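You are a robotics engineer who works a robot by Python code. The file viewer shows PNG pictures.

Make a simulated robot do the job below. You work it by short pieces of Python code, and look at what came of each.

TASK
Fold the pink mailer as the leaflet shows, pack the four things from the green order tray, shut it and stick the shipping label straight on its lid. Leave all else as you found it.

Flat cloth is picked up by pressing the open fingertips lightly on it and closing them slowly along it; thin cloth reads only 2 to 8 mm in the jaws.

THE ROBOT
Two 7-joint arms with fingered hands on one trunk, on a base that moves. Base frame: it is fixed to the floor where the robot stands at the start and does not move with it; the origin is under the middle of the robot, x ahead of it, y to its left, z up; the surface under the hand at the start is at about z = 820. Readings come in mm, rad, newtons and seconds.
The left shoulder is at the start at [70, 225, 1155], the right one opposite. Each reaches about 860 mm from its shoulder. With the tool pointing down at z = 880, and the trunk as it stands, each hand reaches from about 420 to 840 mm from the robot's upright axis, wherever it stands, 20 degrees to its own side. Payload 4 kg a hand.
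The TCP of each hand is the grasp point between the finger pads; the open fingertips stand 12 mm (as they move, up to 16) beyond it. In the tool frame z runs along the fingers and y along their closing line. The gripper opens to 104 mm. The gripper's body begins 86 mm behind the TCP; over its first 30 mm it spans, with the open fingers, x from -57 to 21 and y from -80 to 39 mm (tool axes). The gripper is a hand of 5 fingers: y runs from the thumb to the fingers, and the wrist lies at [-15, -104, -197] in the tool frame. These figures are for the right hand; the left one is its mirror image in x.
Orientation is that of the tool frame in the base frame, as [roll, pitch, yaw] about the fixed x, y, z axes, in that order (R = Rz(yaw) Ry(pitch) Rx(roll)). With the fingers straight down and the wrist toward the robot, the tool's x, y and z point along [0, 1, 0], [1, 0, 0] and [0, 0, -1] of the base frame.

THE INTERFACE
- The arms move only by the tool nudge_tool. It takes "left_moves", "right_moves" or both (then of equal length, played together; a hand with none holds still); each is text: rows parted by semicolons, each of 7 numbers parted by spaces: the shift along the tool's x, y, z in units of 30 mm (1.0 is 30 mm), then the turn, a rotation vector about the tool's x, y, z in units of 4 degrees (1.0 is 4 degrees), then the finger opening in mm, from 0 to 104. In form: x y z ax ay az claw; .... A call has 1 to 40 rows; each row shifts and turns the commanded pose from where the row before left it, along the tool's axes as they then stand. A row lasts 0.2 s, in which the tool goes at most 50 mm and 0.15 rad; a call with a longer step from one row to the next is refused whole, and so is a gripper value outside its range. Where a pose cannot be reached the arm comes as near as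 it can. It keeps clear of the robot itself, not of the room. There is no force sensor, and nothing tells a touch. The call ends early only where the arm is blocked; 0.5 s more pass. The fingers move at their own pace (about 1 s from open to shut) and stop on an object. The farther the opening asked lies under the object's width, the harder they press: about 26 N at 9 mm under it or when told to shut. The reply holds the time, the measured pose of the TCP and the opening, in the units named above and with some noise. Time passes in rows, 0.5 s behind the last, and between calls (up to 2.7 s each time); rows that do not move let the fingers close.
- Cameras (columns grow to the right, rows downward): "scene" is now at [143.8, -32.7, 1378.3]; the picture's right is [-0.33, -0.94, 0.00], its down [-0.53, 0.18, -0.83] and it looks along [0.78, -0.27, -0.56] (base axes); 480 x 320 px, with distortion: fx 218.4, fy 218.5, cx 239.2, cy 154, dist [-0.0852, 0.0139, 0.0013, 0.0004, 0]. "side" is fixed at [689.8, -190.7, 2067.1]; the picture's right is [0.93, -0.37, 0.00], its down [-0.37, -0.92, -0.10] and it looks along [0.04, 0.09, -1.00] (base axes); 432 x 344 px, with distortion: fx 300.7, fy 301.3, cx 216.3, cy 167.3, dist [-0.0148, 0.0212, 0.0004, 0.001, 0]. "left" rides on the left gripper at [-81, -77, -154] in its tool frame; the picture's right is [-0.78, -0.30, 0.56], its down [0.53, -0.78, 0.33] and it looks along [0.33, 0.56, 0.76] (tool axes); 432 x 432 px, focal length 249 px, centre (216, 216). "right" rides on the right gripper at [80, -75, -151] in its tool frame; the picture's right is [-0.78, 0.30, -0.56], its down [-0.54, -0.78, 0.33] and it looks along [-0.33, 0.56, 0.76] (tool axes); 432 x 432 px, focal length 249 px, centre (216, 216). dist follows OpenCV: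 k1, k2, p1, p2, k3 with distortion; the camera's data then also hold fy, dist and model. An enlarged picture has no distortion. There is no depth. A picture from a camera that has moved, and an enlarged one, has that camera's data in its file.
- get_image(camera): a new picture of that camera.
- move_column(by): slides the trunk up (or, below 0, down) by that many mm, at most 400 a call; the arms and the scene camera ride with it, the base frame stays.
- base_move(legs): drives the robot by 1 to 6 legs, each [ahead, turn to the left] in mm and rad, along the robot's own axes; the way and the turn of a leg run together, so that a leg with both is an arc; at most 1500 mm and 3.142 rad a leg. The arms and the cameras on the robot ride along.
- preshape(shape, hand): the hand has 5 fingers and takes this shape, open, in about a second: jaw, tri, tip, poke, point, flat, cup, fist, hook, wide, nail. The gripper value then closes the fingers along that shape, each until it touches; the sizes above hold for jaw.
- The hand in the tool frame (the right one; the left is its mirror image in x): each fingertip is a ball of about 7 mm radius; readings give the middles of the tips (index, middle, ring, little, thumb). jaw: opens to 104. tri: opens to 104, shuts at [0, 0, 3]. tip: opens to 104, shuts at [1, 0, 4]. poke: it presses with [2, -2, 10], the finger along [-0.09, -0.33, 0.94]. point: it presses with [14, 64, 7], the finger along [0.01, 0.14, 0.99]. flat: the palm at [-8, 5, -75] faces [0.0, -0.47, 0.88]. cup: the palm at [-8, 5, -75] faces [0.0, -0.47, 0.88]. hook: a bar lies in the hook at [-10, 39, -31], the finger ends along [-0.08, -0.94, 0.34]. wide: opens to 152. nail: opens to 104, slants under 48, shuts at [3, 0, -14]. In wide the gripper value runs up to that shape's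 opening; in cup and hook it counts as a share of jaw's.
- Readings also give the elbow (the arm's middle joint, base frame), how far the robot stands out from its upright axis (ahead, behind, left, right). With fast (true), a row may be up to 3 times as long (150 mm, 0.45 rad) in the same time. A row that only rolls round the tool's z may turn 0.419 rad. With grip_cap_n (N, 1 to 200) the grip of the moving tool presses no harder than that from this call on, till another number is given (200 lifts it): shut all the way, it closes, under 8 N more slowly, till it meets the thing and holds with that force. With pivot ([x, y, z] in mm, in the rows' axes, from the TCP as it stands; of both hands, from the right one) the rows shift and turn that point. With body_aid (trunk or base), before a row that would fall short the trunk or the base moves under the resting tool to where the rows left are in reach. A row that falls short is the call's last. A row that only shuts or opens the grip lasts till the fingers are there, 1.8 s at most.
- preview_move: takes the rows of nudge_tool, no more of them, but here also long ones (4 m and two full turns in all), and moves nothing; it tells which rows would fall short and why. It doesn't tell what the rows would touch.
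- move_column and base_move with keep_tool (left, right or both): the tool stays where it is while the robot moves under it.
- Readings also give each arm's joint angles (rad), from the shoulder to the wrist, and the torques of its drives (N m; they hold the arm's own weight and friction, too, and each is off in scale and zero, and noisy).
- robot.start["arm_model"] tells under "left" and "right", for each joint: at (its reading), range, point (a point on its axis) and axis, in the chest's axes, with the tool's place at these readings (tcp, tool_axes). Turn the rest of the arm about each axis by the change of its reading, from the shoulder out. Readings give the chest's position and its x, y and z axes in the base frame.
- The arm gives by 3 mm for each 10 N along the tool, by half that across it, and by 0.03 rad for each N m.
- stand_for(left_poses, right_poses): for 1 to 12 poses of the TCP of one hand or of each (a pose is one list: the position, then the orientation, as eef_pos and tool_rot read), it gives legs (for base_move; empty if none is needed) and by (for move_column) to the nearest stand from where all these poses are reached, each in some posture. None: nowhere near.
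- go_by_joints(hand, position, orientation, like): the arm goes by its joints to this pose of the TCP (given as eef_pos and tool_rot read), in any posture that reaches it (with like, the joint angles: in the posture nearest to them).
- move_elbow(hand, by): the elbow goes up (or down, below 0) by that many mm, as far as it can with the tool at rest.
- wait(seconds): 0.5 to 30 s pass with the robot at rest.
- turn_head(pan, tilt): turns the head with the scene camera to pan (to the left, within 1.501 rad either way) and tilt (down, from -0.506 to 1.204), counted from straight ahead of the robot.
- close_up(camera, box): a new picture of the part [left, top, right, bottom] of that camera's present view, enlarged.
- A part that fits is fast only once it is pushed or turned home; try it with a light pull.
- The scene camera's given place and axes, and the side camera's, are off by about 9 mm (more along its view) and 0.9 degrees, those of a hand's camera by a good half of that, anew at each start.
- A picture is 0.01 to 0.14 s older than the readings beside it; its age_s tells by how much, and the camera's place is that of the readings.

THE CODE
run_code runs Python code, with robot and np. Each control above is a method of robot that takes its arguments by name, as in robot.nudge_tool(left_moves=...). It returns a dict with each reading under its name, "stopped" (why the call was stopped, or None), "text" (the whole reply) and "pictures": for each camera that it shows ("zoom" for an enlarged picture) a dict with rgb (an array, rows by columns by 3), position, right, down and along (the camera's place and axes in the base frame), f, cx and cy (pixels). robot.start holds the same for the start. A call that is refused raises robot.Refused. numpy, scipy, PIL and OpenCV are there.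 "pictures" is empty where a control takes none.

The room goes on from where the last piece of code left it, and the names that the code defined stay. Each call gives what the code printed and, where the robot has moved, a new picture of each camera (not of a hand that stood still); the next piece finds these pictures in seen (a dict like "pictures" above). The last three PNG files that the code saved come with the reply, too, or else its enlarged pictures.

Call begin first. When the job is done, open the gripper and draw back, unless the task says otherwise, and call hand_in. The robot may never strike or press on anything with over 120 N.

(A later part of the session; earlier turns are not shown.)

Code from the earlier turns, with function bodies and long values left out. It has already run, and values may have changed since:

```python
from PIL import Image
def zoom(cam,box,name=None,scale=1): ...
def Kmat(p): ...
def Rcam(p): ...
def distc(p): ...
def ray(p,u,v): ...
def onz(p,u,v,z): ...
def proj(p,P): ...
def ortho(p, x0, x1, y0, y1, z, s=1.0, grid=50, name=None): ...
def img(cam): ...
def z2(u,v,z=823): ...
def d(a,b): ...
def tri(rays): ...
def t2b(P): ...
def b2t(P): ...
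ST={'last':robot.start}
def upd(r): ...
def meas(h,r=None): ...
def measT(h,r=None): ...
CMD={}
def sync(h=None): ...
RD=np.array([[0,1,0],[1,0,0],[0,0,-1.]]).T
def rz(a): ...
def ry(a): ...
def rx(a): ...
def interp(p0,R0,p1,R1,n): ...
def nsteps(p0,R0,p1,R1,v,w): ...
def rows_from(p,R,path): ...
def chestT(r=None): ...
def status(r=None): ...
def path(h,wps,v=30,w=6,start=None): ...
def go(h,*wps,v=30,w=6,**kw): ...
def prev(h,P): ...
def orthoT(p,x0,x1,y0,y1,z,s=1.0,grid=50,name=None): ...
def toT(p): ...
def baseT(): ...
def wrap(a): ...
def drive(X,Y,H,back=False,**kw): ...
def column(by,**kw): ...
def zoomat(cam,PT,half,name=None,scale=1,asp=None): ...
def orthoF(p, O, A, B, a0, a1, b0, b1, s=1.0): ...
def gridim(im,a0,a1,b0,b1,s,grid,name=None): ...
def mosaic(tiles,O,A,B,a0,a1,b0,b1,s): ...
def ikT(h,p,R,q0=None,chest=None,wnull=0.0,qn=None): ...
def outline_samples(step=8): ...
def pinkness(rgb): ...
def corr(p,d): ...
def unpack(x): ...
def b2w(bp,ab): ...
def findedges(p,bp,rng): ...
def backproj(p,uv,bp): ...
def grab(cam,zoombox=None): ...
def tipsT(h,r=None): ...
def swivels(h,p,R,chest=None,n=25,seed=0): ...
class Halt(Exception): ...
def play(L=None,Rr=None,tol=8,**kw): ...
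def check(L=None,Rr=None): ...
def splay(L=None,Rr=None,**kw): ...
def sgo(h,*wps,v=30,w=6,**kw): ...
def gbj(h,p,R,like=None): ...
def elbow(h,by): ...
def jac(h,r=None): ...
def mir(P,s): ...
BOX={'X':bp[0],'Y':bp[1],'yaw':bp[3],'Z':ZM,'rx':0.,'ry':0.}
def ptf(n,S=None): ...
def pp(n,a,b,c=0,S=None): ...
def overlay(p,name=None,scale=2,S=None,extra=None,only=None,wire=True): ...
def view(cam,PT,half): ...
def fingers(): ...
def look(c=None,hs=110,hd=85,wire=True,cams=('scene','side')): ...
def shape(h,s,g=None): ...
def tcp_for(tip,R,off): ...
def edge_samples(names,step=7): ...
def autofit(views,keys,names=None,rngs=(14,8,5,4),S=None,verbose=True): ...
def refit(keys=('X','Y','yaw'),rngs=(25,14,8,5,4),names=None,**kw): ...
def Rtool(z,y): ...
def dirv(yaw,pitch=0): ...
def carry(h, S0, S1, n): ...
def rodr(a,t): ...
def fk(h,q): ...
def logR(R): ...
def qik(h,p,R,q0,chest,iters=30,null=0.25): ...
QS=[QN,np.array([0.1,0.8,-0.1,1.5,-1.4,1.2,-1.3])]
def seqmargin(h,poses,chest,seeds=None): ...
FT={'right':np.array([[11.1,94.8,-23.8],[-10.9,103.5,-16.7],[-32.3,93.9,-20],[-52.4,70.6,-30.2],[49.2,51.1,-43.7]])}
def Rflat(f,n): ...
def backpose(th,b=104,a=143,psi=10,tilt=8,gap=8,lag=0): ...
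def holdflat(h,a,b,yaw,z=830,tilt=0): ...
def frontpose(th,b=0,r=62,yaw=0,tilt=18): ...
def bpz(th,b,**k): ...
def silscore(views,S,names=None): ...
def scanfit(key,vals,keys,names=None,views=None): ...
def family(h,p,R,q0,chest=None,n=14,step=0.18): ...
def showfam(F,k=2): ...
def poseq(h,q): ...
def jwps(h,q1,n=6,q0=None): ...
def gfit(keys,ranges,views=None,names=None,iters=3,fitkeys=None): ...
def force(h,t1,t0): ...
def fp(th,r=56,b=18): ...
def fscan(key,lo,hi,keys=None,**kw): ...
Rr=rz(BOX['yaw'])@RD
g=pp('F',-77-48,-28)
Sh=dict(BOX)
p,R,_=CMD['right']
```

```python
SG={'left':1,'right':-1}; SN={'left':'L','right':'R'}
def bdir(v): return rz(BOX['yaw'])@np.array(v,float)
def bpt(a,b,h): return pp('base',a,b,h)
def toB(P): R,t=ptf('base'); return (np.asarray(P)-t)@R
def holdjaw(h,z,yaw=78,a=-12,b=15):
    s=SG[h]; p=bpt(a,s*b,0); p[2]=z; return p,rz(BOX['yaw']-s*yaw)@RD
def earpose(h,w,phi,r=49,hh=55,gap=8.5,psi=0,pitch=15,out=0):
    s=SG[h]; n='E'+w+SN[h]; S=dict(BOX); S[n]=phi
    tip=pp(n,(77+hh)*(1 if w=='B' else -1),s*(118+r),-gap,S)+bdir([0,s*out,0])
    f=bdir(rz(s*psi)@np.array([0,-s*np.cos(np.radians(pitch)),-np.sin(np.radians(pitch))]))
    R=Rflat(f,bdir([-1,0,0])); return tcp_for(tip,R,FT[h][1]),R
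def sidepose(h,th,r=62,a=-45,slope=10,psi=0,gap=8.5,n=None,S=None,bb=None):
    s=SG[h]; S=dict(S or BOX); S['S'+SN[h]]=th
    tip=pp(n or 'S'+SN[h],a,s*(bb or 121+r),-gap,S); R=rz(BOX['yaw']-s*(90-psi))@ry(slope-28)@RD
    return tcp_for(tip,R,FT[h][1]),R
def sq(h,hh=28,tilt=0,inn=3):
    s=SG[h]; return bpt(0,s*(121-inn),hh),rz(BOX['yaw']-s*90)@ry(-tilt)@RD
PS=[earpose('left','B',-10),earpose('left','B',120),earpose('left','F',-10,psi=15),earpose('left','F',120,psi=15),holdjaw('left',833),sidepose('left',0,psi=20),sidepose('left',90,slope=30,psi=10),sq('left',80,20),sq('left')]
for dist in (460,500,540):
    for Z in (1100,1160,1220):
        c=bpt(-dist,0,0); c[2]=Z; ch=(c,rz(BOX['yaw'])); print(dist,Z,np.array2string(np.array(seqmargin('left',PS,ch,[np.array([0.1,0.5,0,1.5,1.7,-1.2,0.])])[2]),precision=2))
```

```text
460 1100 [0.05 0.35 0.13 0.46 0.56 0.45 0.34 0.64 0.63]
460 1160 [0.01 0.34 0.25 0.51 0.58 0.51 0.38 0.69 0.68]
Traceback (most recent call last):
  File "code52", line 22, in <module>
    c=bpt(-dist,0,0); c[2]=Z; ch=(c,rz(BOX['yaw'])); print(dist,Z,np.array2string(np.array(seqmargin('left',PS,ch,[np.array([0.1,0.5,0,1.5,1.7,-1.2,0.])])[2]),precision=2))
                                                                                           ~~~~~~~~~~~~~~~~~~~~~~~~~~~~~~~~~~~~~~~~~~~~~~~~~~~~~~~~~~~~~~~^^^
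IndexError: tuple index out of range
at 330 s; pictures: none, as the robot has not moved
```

```python
def seqmargin(h,poses,chest,seeds=None):
    best=(-1e9,None,None)
    for s in (seeds or QS):
        q=s; ms=[]; qs=[]
        for i,(p,R) in enumerate(poses):
            q2,m,pts=qik(h,p,R,q,chest,iters=25 if i==0 else 18); ms.append(m); qs.append(q2)
            if m>0: q=q2
        if min(ms)>best[0]: best=(min(ms),qs,ms)
    return best
QP=np.array([0.1,0.5,0,1.5,1.7,-1.2,0.])
PS[0]=earpose('left','B',-15,psi=18); PS[1]=earpose('left','B',120,psi=10)
for dist in (465,490,520):
    for Z in (1120,1170):
        c=bpt(-dist,0,0); c[2]=Z; ch=(c,rz(BOX['yaw'])); o=seqmargin('left',PS,ch,[QP]); print(dist,Z,np.array2string(np.array(o[2]),precision=2))
print(np.array2string(np.array(o[1]),precision=2))
print(bpt(-475,0,0))
```

```text
465 1120 [0.39 0.48 0.38 0.58 0.57 0.51 0.37 0.67 0.66]
465 1170 [0.39 0.48 0.44 0.62 0.56 0.57 0.41 0.72 0.71]
490 1120 [0.36 0.45 0.4  0.59 0.54 0.61 0.46 0.78 0.76]
490 1170 [0.35 0.45 0.45 0.62 0.53 0.64 0.5  0.82 0.77]
520 1120 [0.31 0.41 0.42 0.59 0.51 0.69 0.57 0.79 0.73]
520 1170 [0.29 0.4  0.47 0.62 0.5  0.7  0.6  0.78 0.72]
[[ 0.87  0.58 -0.66  0.74  2.13 -1.72 -0.15]
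 [ 0.76  0.67 -0.76  1.11  2.24 -1.61 -0.02]
 [ 0.2   1.08 -0.5   1.67  2.39 -1.39 -0.11]
 [ 0.44  0.86 -0.61  1.56  2.25 -1.38  0.06]
 [ 0.93  0.5  -1.12  1.64  1.28 -1.11 -0.43]
 [ 0.28  1.17 -0.75  1.69  2.16 -0.75 -1.46]
 [ 0.83  1.12 -0.97  1.91  1.68 -1.14 -0.8 ]
 [ 0.9   0.78 -0.94  1.56  1.97 -1.14 -1.11]
 [ 1.06  0.72 -1.2   1.57  1.68 -1.15 -0.89]]
[-189.4  256.8  822.5]
at 330 s; pictures: none, as the robot has not moved
```

```python
c=bpt(-500,0,0); drive(c[0],c[1],BOX['yaw'])
upd(robot.turn_head(pan=0.0,tilt=0.95)); status()
look(c=pp('base',0,0,60),hs=150,hd=90); gfit(['X','Y','yaw','F','B'],[4,4,2,4,4],iters=1)
p,R=holdjaw('right',833)
sgo('right',(p+bdir([-30,-60,140]),rz(BOX['yaw']+50)@RD,104),(p+[0,0,110],R),(p+[0,0,15],R),v=20)
status(); print(toB(tipsT('right')))
shape('left','flat')
p,R=earpose('left','B',-18,psi=18,out=60)
sgo('left',(p+bdir([-40,30,90]),R),(p,R),v=25)
status(); print(toB(tipsT('left')))
look(c=pp('base',0,0,60),hs=170,hd=90)
```

```text
base [-208.   271.6  -52. ] None
t 334.5 stopped: None
L [ 242.   117.2 1006.3] err [0.3 0.4 0. ] [ 0.1 -0.1  0.1] open 102.0 jaw q [ 0.5   1.34 -0.31  2.44  1.25 -1.31  0.63] elb [ 297.  510. 1117.]
R [ -15.8 -200.8  980.8] err [0.4 0.5 0.2] [0. 0. 0.] open 37.2 jaw q [ 0.83  0.59 -0.7   2.21  0.63 -1.85  0.89] elb [-344. -199.  999.]
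chest [-206.2  274.5 1179. ] hd -51.8
{'X': 104.6, 'Y': -116.2, 'yaw': -51.8, 'F': 85.8, 'B': 82.8} n [258, 211] med 0.31
t 339.1 stopped: None
L [ 242.1  117.2 1006.3] err [0.4 0.5 0. ] [ 0.1 -0.1  0.1] open 102.0 jaw q [ 0.5   1.34 -0.31  2.44  1.25 -1.31  0.63] elb [ 297.  510. 1117.]
R [  86.2 -116.6  849.5] err [ 0.8 -0.5  1.5] [-0.3 -0.  -0.1] open 101.0 jaw q [ 0.76  0.43 -0.89  1.74  1.12 -1.28 -0.43] elb [-302. -168.  965.]
chest [-206.1  274.6 1179. ] hd -51.8
[[ -5.2  44.5  24.8]
 [ 12.3  41.1  23.3]
 [ 29.   36.6  27.1]
 [ 43.2  31.5  46. ]
 [-23.6 -72.4  25.2]]
t 344.1 stopped: None
L [335.5  41.8 899.3] err [ 1.3 -0.  -0.1] [ 0.3 -0.1  0. ] open 0.1 flat q [ 0.86  0.6  -0.52  0.6   2.   -1.88 -0.25] elb [ 291.  296. 1012.]
R [  86.3 -116.8  849.4] err [ 0.9 -0.8  1.4] [-0.3 -0.   0. ] open 101.0 jaw q [ 0.76  0.43 -0.89  1.74  1.12 -1.28 -0.43] elb [-302. -168.  965.]
chest [-206.2  274.2 1179. ] hd -51.8
[[105.3 226.8  74.3]
 [107.5 223.6  48.7]
 [105.2 238.3  31. ]
 [ 93.8 267.5  17. ]
 [ 92.1 262.1 113.9]]
at 344 s; pictures: scene, right, left, side, scene_v.png, side_v.png
```

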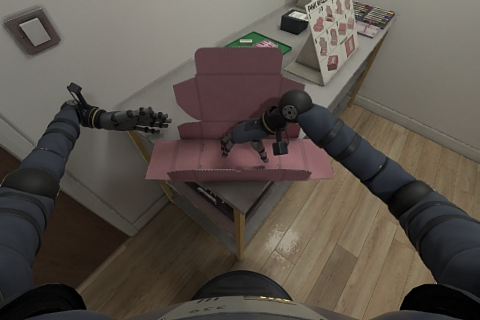

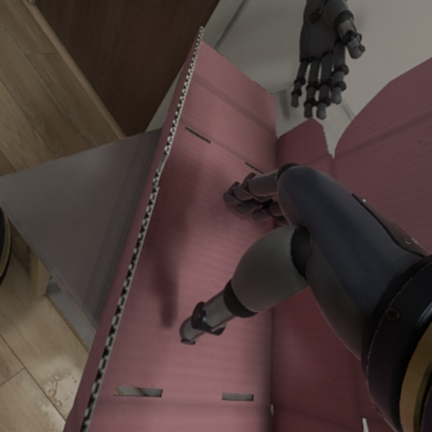

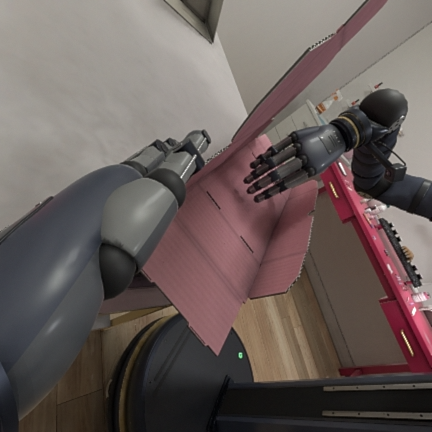

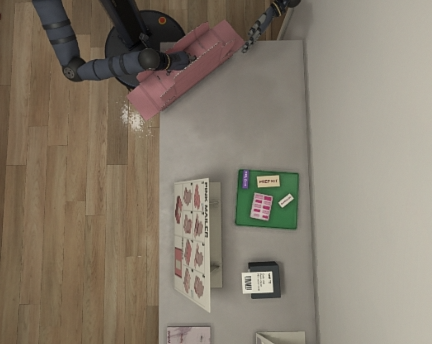

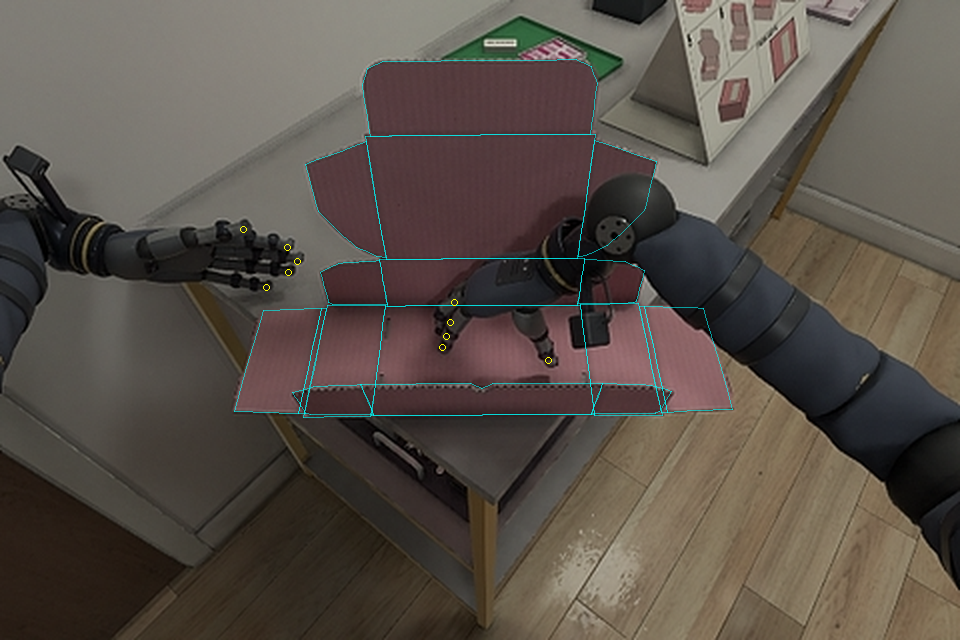

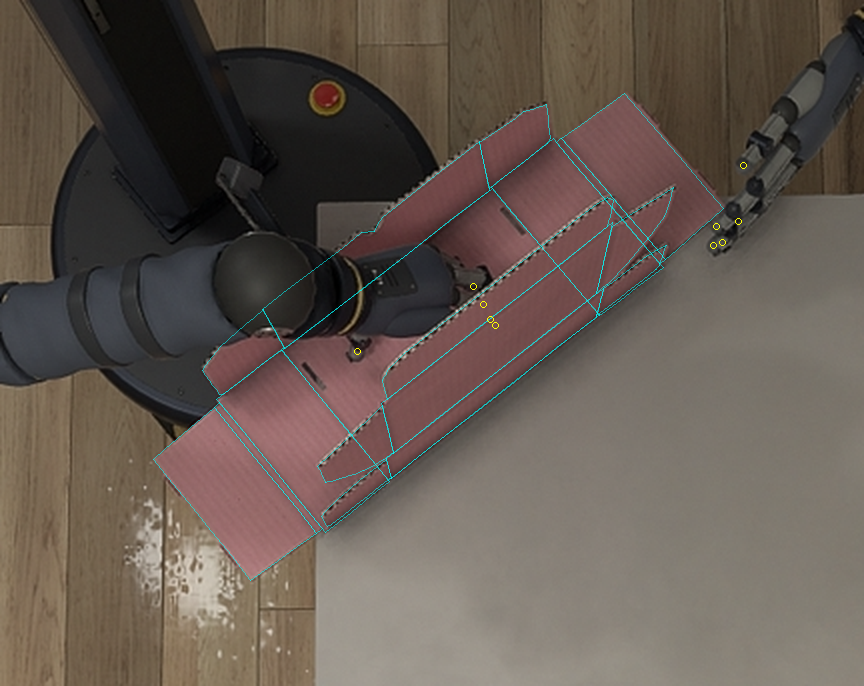

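```python
def press(h,z=819,**k):
    p,R=holdjaw(h,z,**k); t0=np.array(ST['last'][h+'_joint torques'])
    r=sgo(h,(p+[0,0,838-z],R,None,10),(p,R,None,5),tol=25); print('hold',force(h,r[h+'_joint torques'],t0),toB(tipsT(h))[:,2])
press('right')
def hplay(h,wps,v=7,w=4,tol=10):
    P=path(h,wps,v,w); return splay(P if h=='left' else None,P if h=='right' else None,tol=tol)
ep=lambda f,**k: earpose('left','B',f,psi=18-8*max(0,f)/120,**k)
hplay('left',[ep(-18)+(None,15)]+[ep(f) for f in range(-5,126,10)])
print(toB(tipsT('left')))
BOX['EBL']=120; look(c=pp('base',20,80,40),hs=80,hd=50); Image.open('scene_v.png').save('a.png')
hplay('left',[ep(f) for f in (110,95,80,65)]+[ep(65,out=30)],v=10)
BOX['EBL']=90; look(c=pp('base',20,80,40),hs=80,hd=50)
```

```text
hold [-0.9 -1.1 20.1] [ 9.4  8.8 12.1 31.   7.1]
[[ 37.4 101.7  85.4]
 [ 39.   98.6  60.5]
 [ 37.4 112.7  42. ]
 [ 30.1 141.9  28.1]
 [ 30.3 138.8 124.9]]
at 359 s; pictures: scene, right, left, side, a.png, scene_v.png, side_v.png
```

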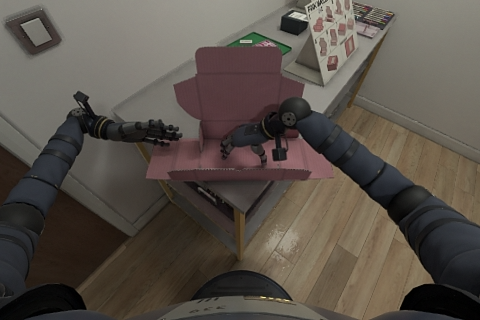

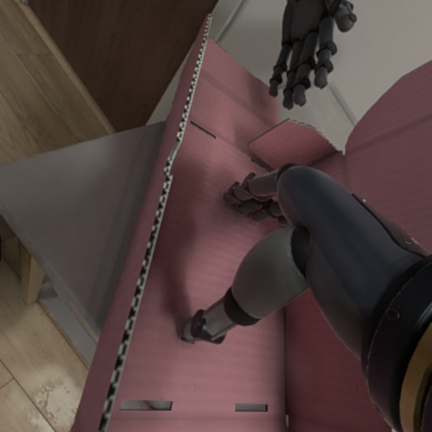

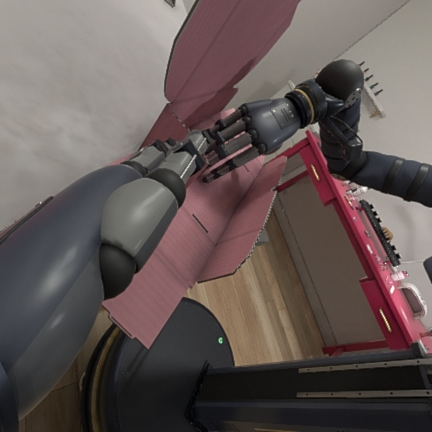

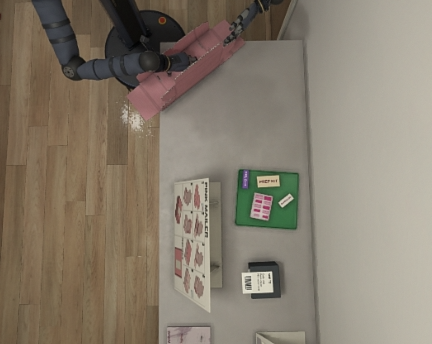

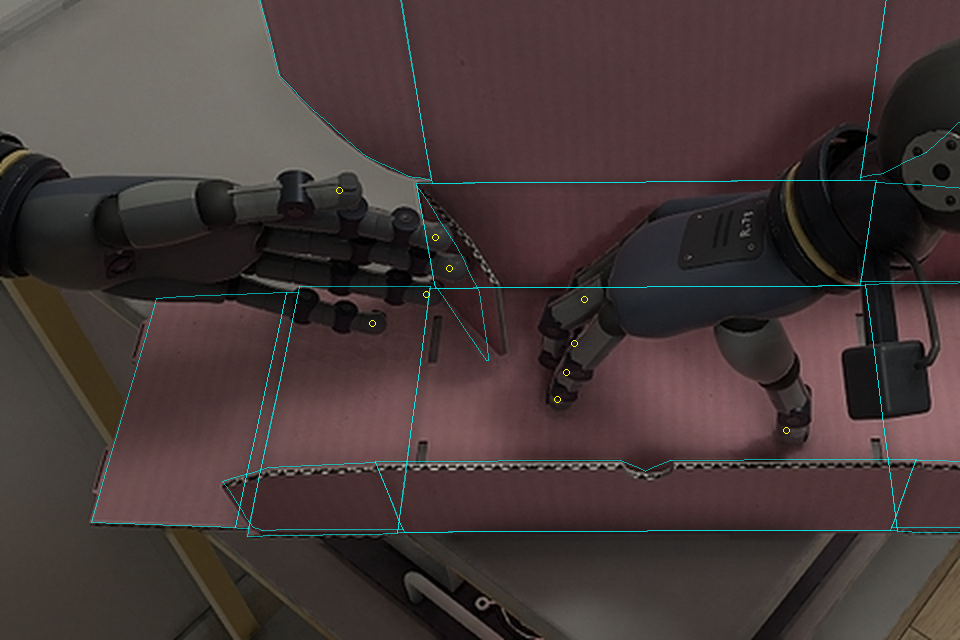

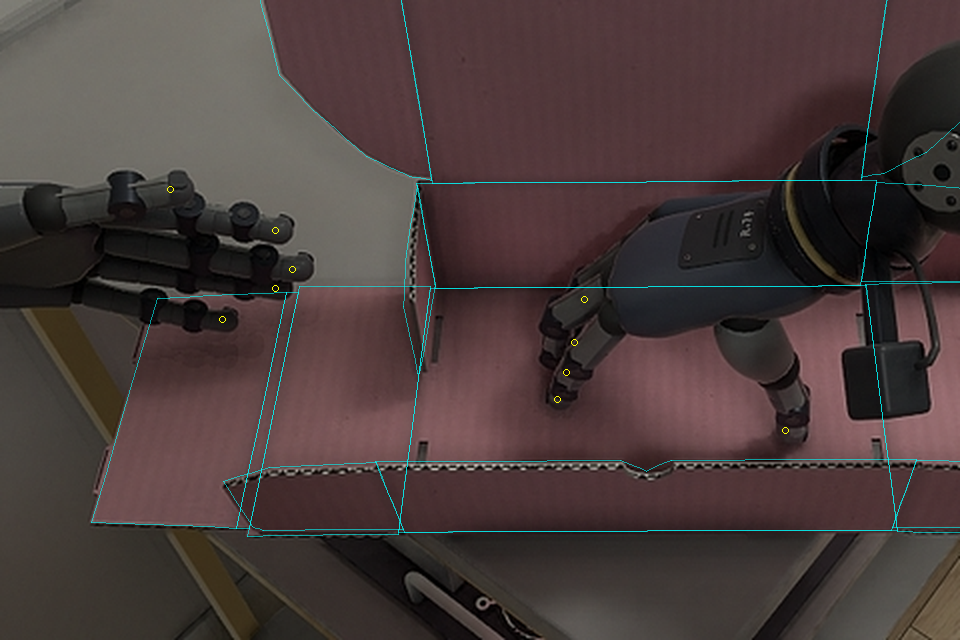

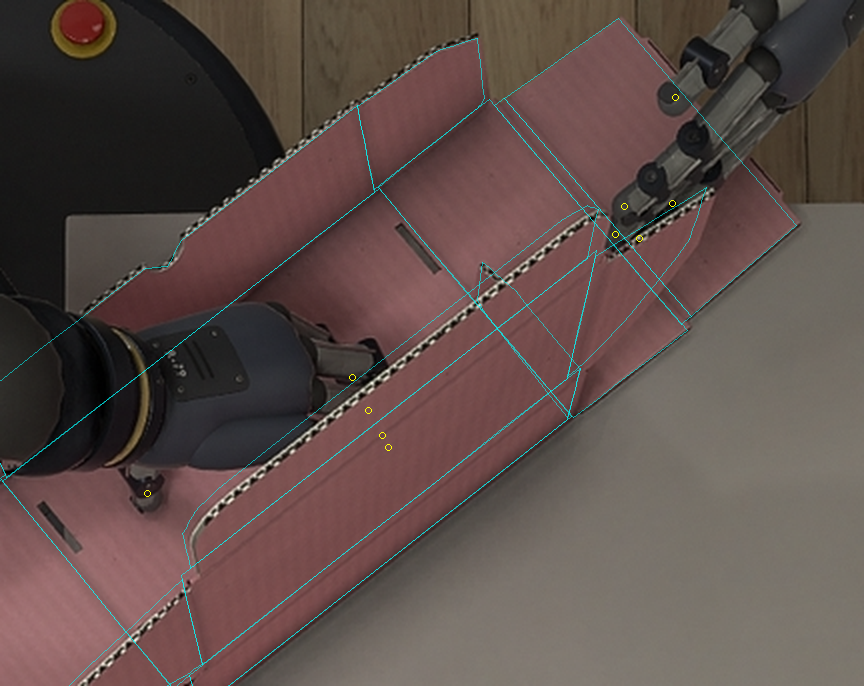

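```python
ef=lambda f,**k: earpose('left','F',f,psi=20-10*max(0,f)/120,hh=50,**k)
hplay('left',[earpose('left','B',65,psi=14,out=70),ef(-25,out=60),ef(-25)],v=20,w=6)
print(toB(tipsT('left')))
hplay('left',[ef(f) for f in range(-5,126,10)])
print(toB(tipsT('left')))
BOX['EFL']=125; look(c=pp('base',0,80,40),hs=80,hd=50); Image.open('scene_v.png').save('a.png')
hplay('left',[ef(f) for f in (110,95,80,65)]+[ef(65,out=40)],v=10)
BOX['EFL']=90; look(c=pp('base',0,80,40),hs=80,hd=50)
```

```text
[[-111.2  160.8   72. ]
 [-112.5  158.2   46.1]
 [-111.   172.4   28.7]
 [-122.8  200.8   14.7]
 [-125.9  195.6  111.5]]
[[-42.  101.7  76.1]
 [-36.7  97.4  51.8]
 [-43.1 112.6  33.6]
 [-49.4 143.2  17.3]
 [-48.7 138.8 115.6]]
at 376 s; pictures: scene, left, side, a.png, scene_v.png, side_v.png
```

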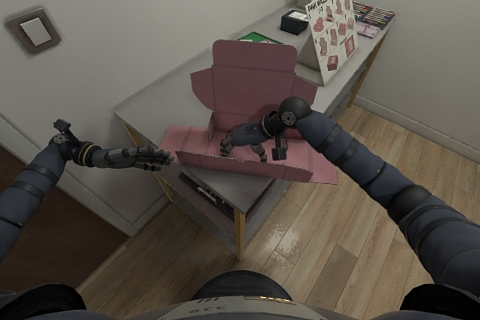

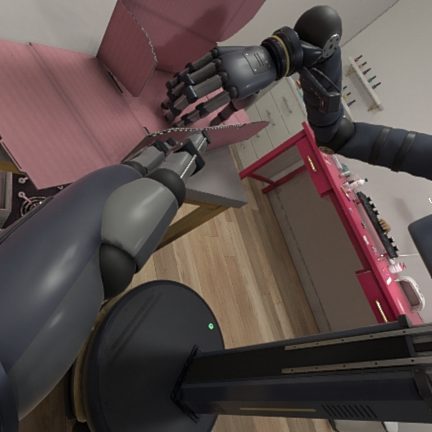

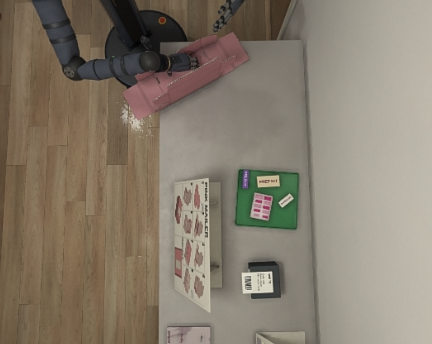

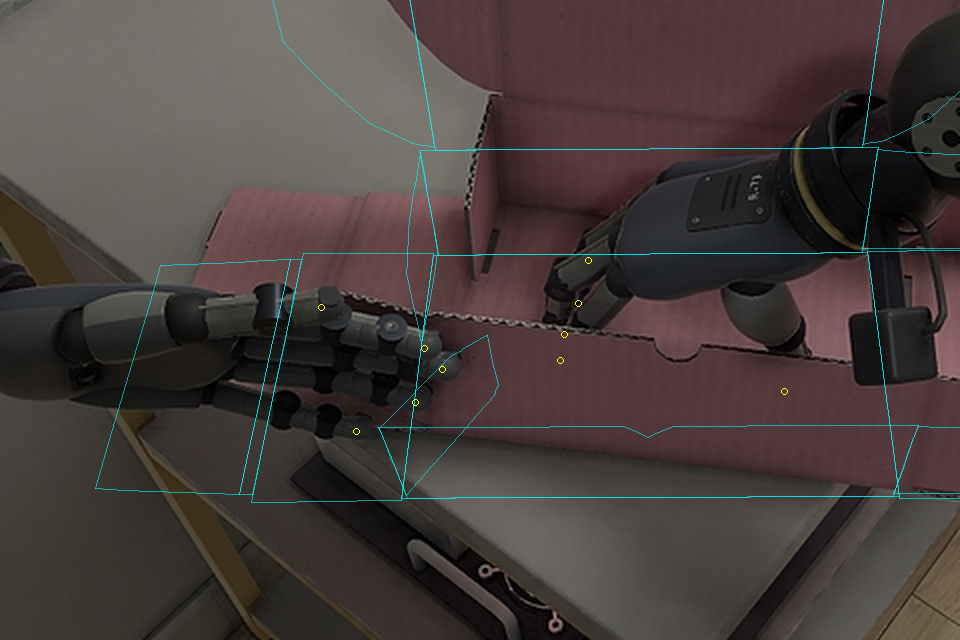

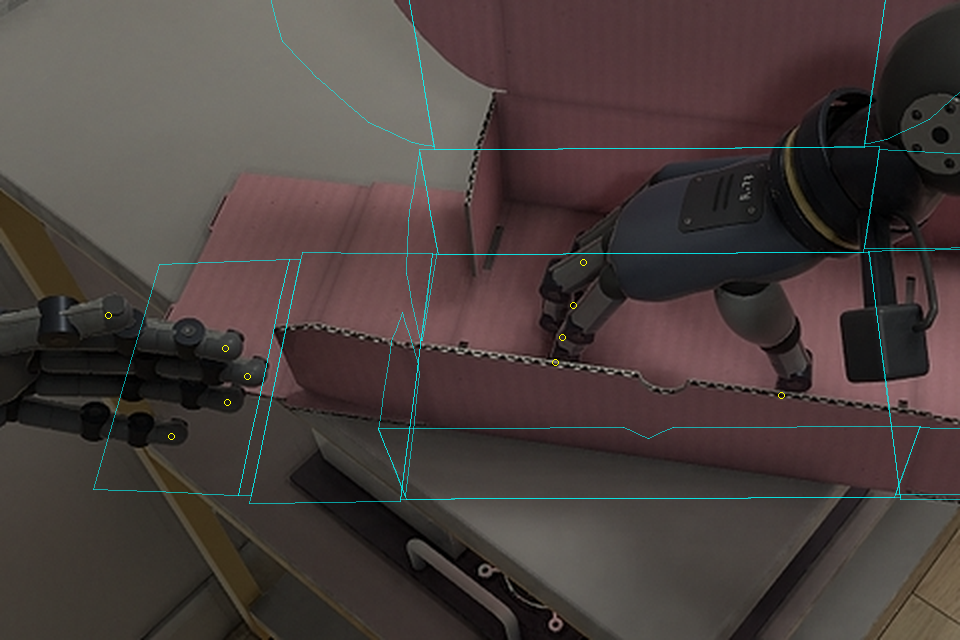

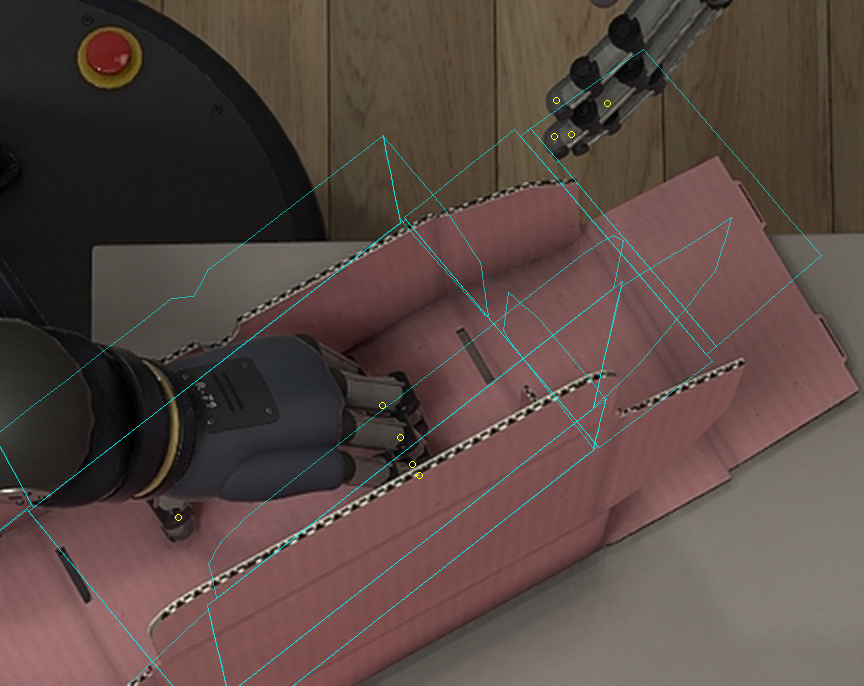

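```python
p,R,_=CMD['left']; sgo('left',(p+bdir([-30,50,0]),R),v=15)
p,R,_=CMD['right']; sgo('right',(p+[0,0,30],R,None,6),(p+[0,0,130],R,None,20),tol=20)
BOX.update(X=112,Y=-140,yaw=-61,EFL=12,F=88)
look(c=pp('base',0,0,60),hs=150,hd=90); gfit(['X','Y','yaw','F','B','EFL'],[15,15,5,10,5,12])
```

```text
{'X': 102.3, 'Y': -144.9, 'yaw': -61.3, 'F': 89.9, 'B': 81.9, 'EFL': 6.3} n [234, 194] med 0.35
at 383 s; pictures: scene, right, left, side, scene_v.png, side_v.png
```

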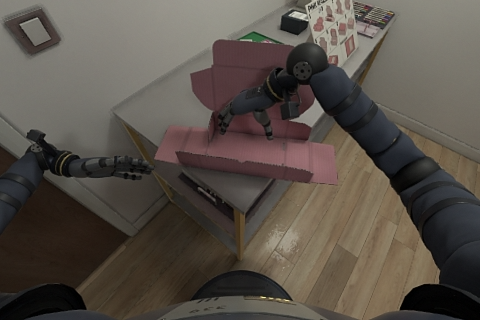

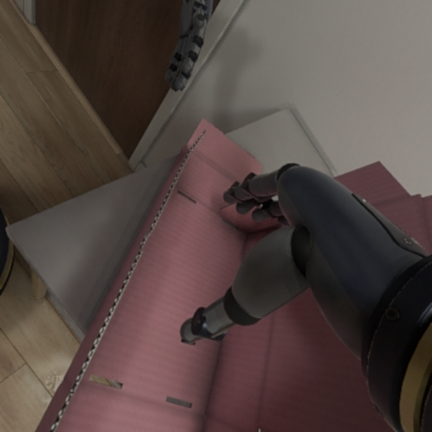

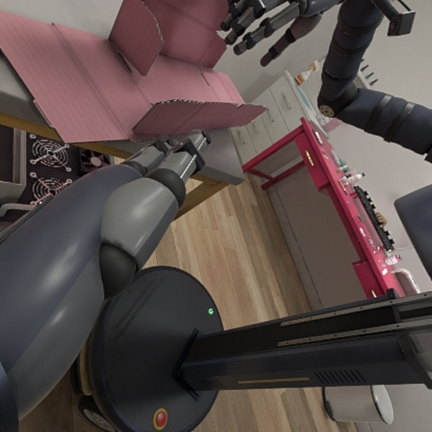

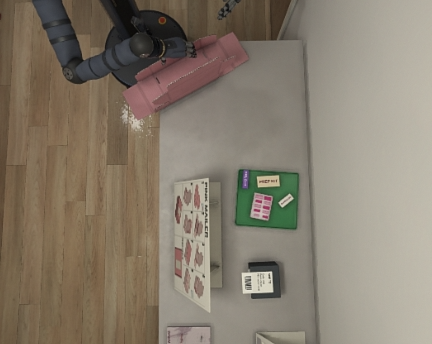

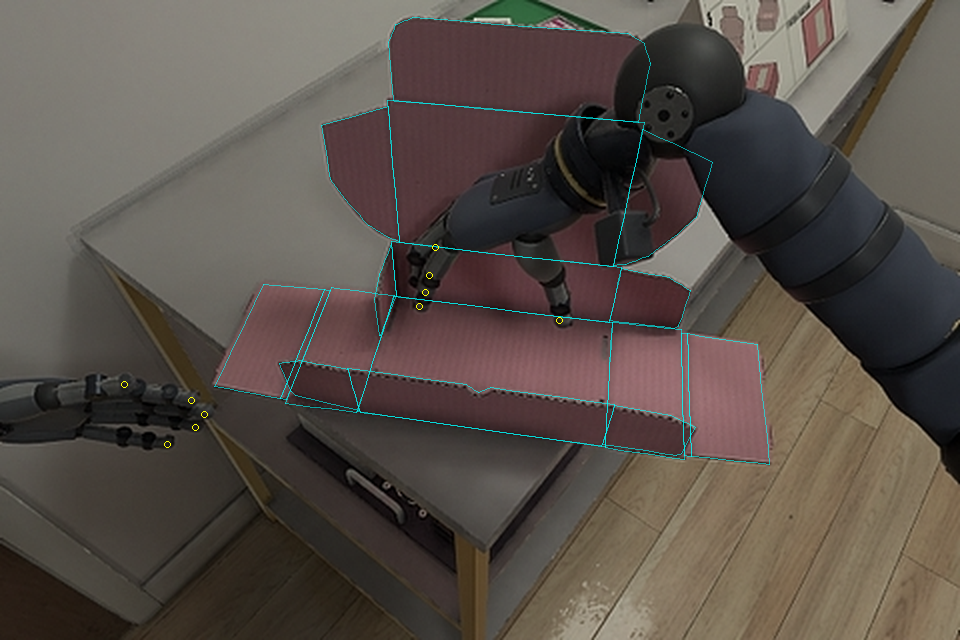

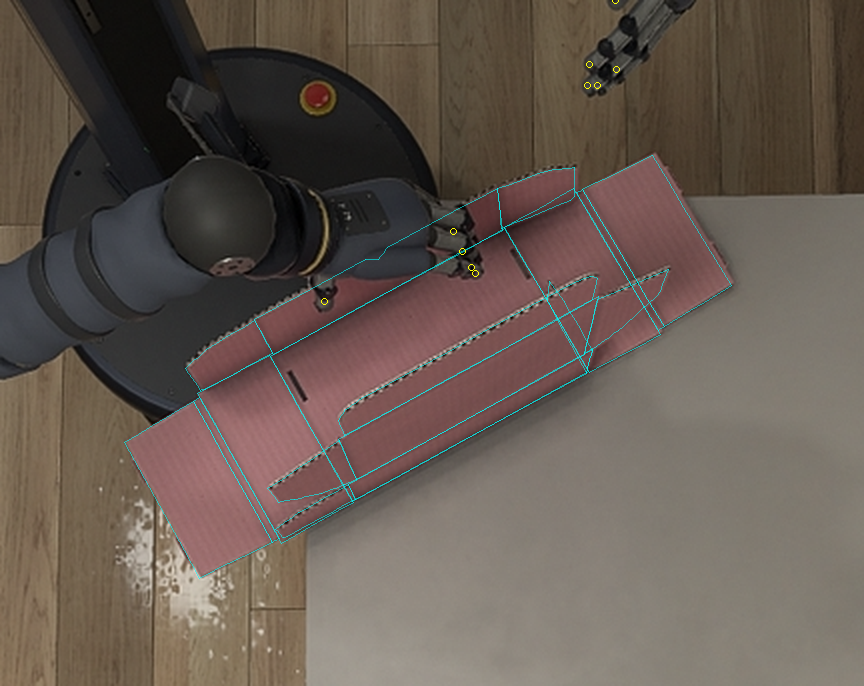

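```python
def move_box(h,X,Y,yaw,bg=28,n=10,bias=5.5):
    s=SG[h]; R=rz(BOX['yaw']-s*bias)@RD; g=pp('F',-77-48,s*bg,-1)
    sgo(h,(g+[0,0,75],R,40),v=25); sgo(h,(g,R,36),v=15)
    go(h,(None,None,0),grip_cap_n=14)
    Sh=dict(BOX); Sh.update(X=X,Y=Y,yaw=yaw); P=carry(h,BOX,Sh,n)
    splay(P if h=='left' else None,P if h=='right' else None); BOX.update(Sh)
    go(h,(None,None,36)); p,R,_=CMD[h]; sgo(h,(p+[0,0,75],R),v=20)
p,R,_=CMD['left']; sgo('left',(p+bdir([-20,70,60]),R),v=25)
move_box('right',108,-107,-47)
look(c=pp('base',0,0,60),hs=150,hd=90); gfit(['X','Y','yaw','F','B','EFL'],[8,8,5,8,4,12]); status()
```

```text
{'X': 104.8, 'Y': -112.8, 'yaw': -52.1, 'F': 87.0, 'B': 81.7, 'EFL': 7.2} n [227, 207] med 0.32
t 398.6 stopped: None
L [292.5 241.4 963.7] err [-1.5  0.3  2.1] [-0.1  0.1 -0. ] open 0.1 flat q [ 0.14  1.17 -0.21  1.37  2.45 -1.83 -0.15] elb [ 275.  515. 1053.]
R [ 36.3 -66.7 947.1] err [2.  2.3 1.6] [-0.   0.1 -0.2] open 34.8 jaw q [ 1.08  0.43 -1.24  2.28  0.61 -1.84  1.33] elb [-266. -212. 1038.]
chest [-205.   274.6 1179. ] hd -51.8
at 399 s; pictures: scene, right, left, side, scene_v.png, side_v.png
```

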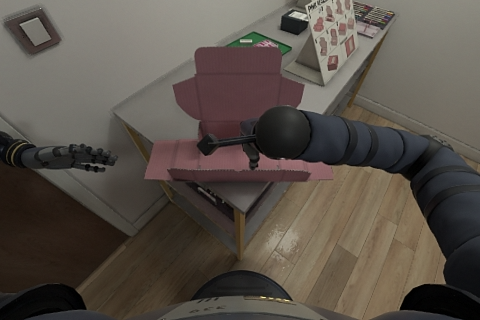

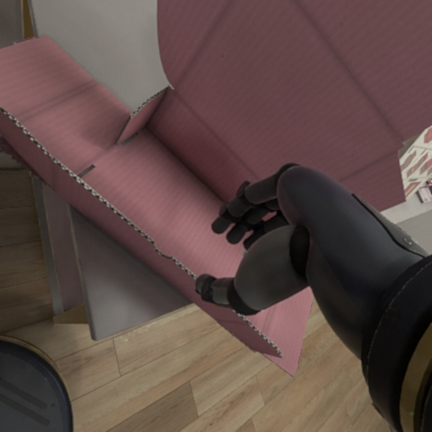

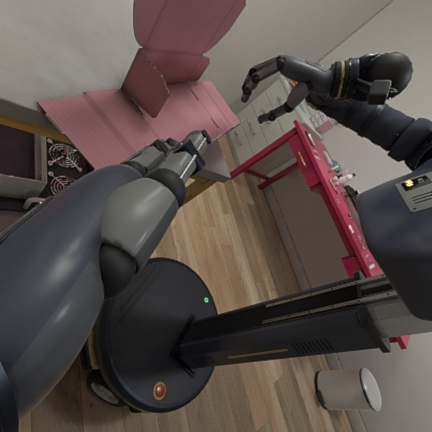

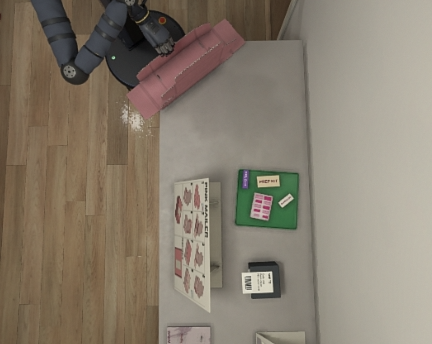

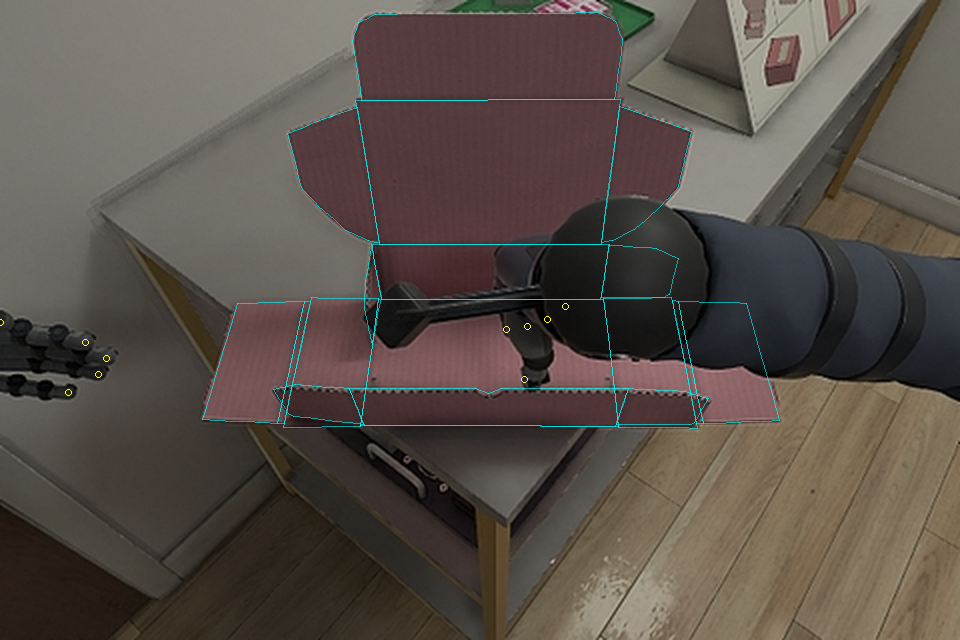

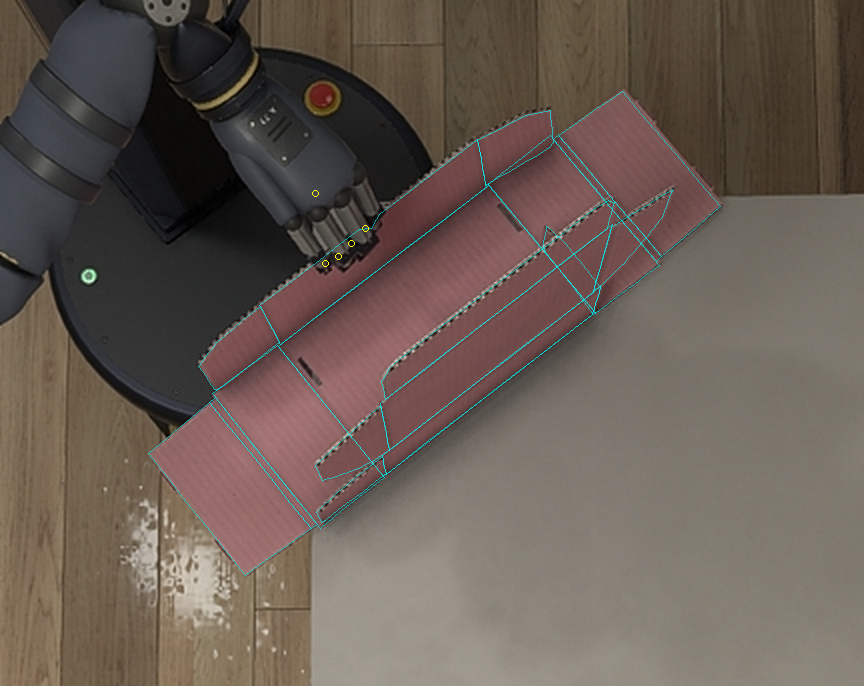

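```python
def straddle(h,z,bi=42,yaw=66,ai=-60):
    s=SG[h]; R=rz(BOX['yaw']-s*yaw)@RD; idx=np.array([-s*6.,58,3])
    p=tcp_for(bpt(ai,-s*bi,0),R,idx); p[2]=z; return p,R
p,R=straddle('right',900)
sgo('right',(p+[0,0,40],R,104),(p,R),(p+[0,0,-35],R,None,8))
print(toB(tipsT('right')))
look(c=pp('base',-50,0,40),hs=70,hd=45)
```

```text
[[ -59.6   41.9   38.7]
 [ -43.7   36.    38.1]
 [ -27.9   28.5   42.4]
 [ -15.1   21.2   60.5]
 [-102.2  -68.    40.9]]
at 402 s; pictures: scene, right, side, scene_v.png, side_v.png
```

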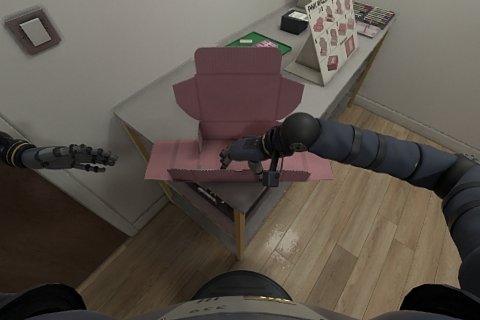

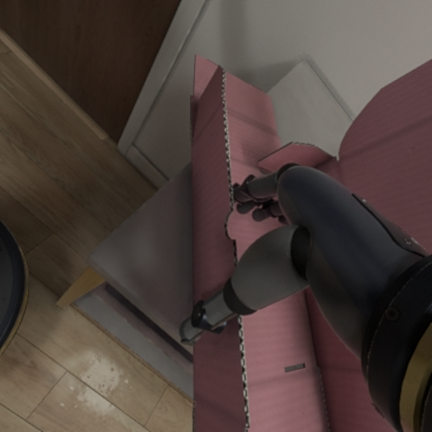

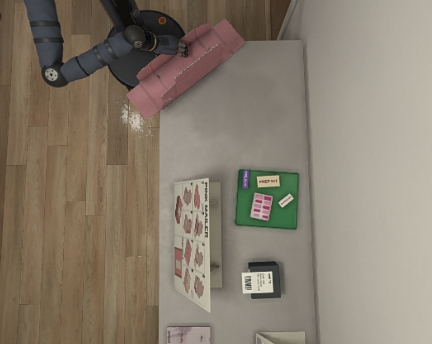

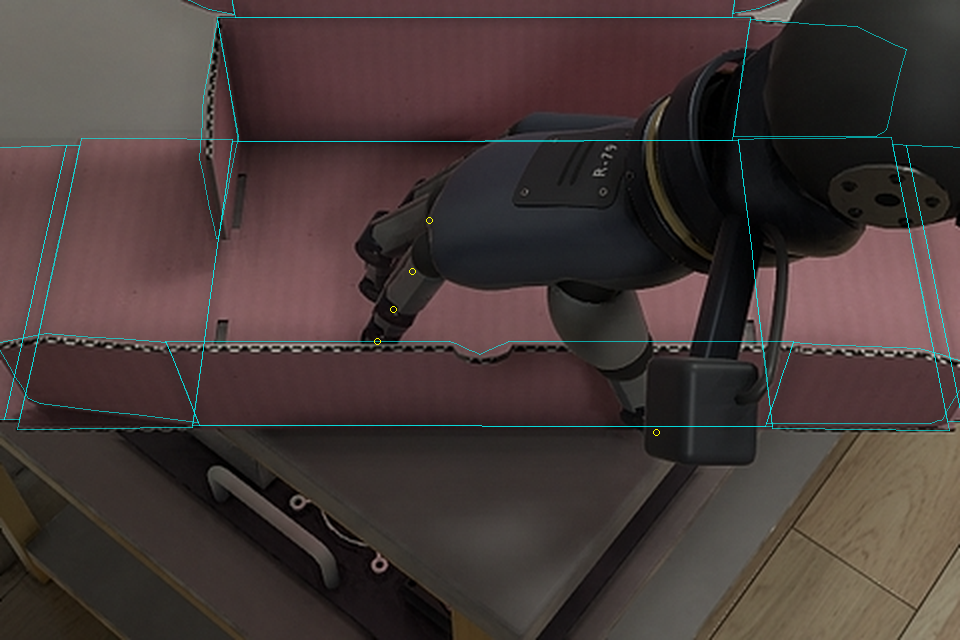

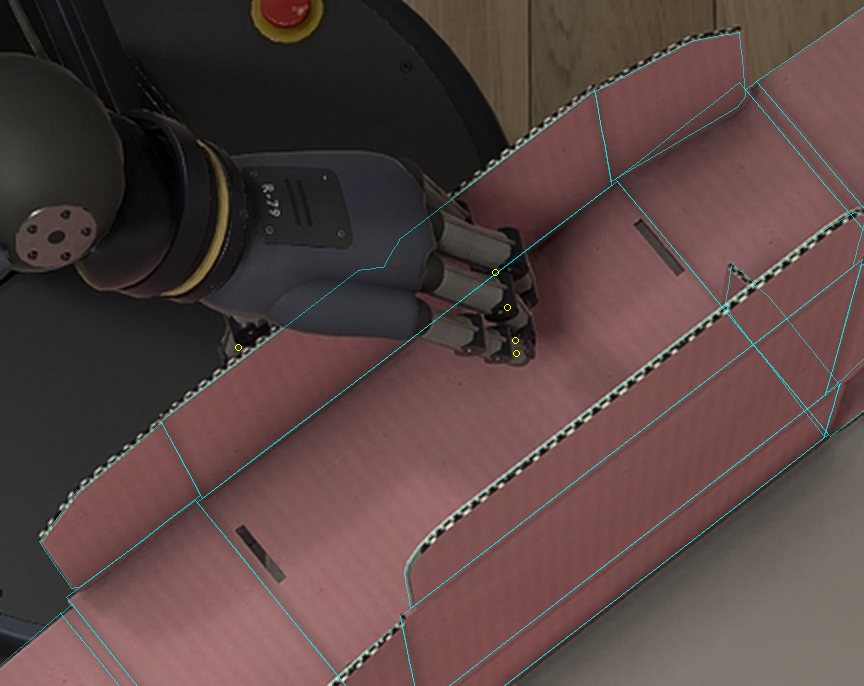

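```python
t0=np.array(ST['last']['right_joint torques'])
p,R=straddle('right',840,ai=-61.5); sgo('right',(p,R),v=6); print(force('right',ST['last']['right_joint torques'],t0))
p,R=straddle('right',823,ai=-61.5); sgo('right',(p,R),v=5,tol=25); print(force('right',ST['last']['right_joint torques'],t0)); print(toB(tipsT('right')))
ef=lambda f,**k: earpose('left','F',f,psi=22-12*max(0,f)/120,hh=45,pitch=24,r=52,**k)
hplay('left',[ef(-22,out=70),ef(-22)],v=20,w=6)
tl=np.array(ST['last']['left_joint torques'])
hplay('left',[ef(f) for f in range(0,61,10)])
print(toB(tipsT('left')),force('left',ST['last']['left_joint torques'],tl))
BOX['EFL']=60; look(c=pp('base',-30,80,40),hs=80,hd=50)
```

```text
[-0.3 -0.9 -0.1]
[ 1.3 -2.4 14.4]
[[ -60.3   44.5    8.3]
 [ -43.9   37.2    8.1]
 [ -28.7   31.    12.2]
 [ -16.3   23.1   30.5]
 [-102.7  -65.4    5.5]]
[[-40.9 154.6  73. ]
 [-37.8 153.2  47. ]
 [-42.  170.4  32.1]
 [-50.8 201.6  22.5]
 [-52.  181.8 117. ]] [ 0.7  5.4 -3.4]
at 413 s; pictures: scene, right, left, side, scene_v.png, side_v.png
```

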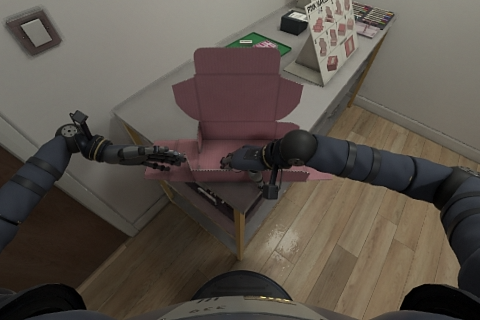

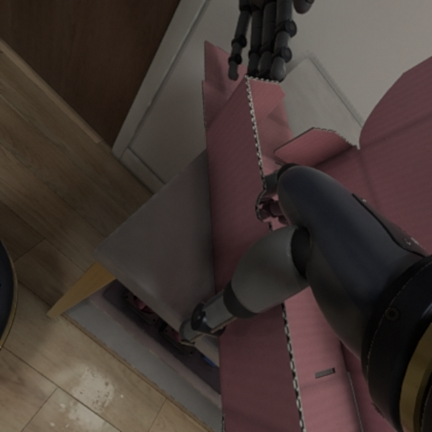

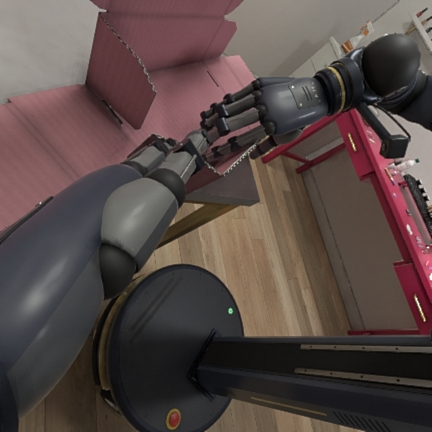

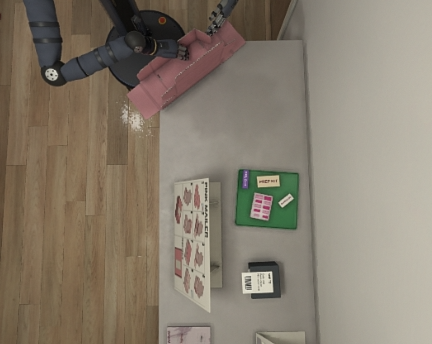

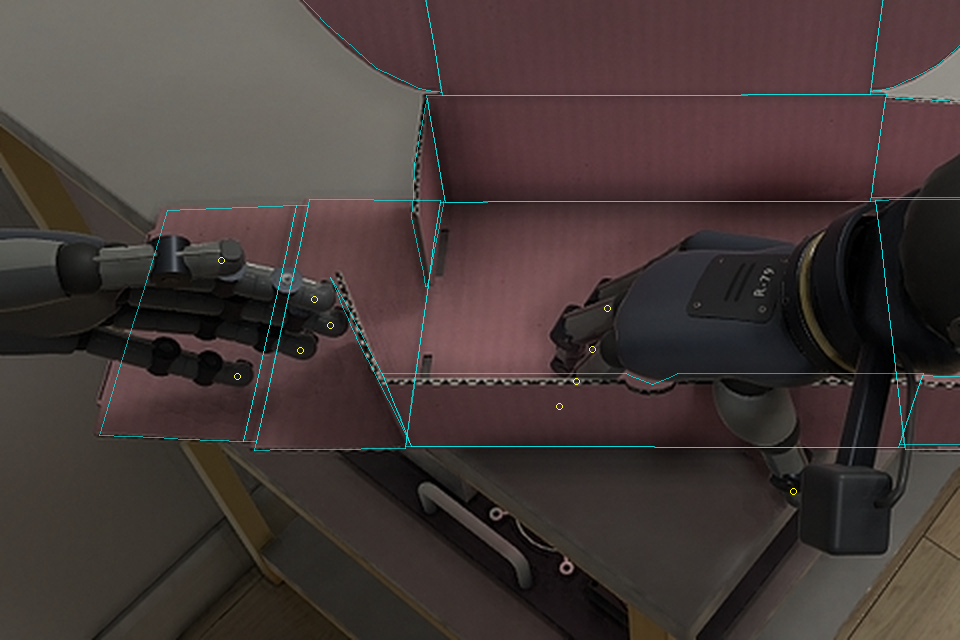

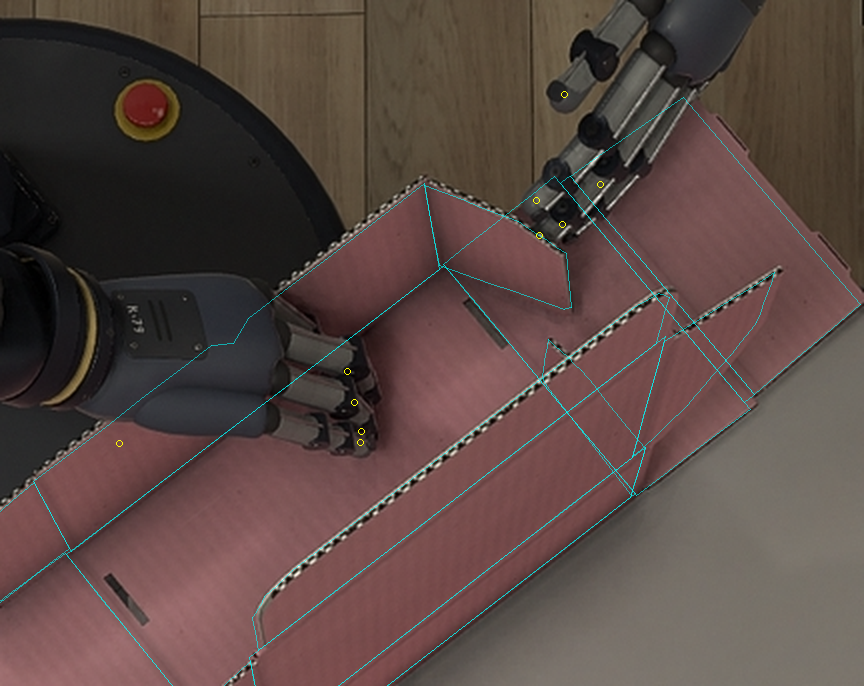

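```python
hplay('left',[ef(f) for f in list(range(70,121,10))+[127]])
BOX['EFL']=127; look(c=pp('base',-30,80,40),hs=80,hd=50); Image.open('scene_v.png').save('a.png')
hplay('left',[ef(f) for f in (110,95,80,65)]+[ef(65,out=50)],v=10)
BOX['EFL']=90; look(c=pp('base',-30,80,40),hs=80,hd=50)
```

```text
at 419 s; pictures: scene, right, left, side, a.png, scene_v.png, side_v.png
```

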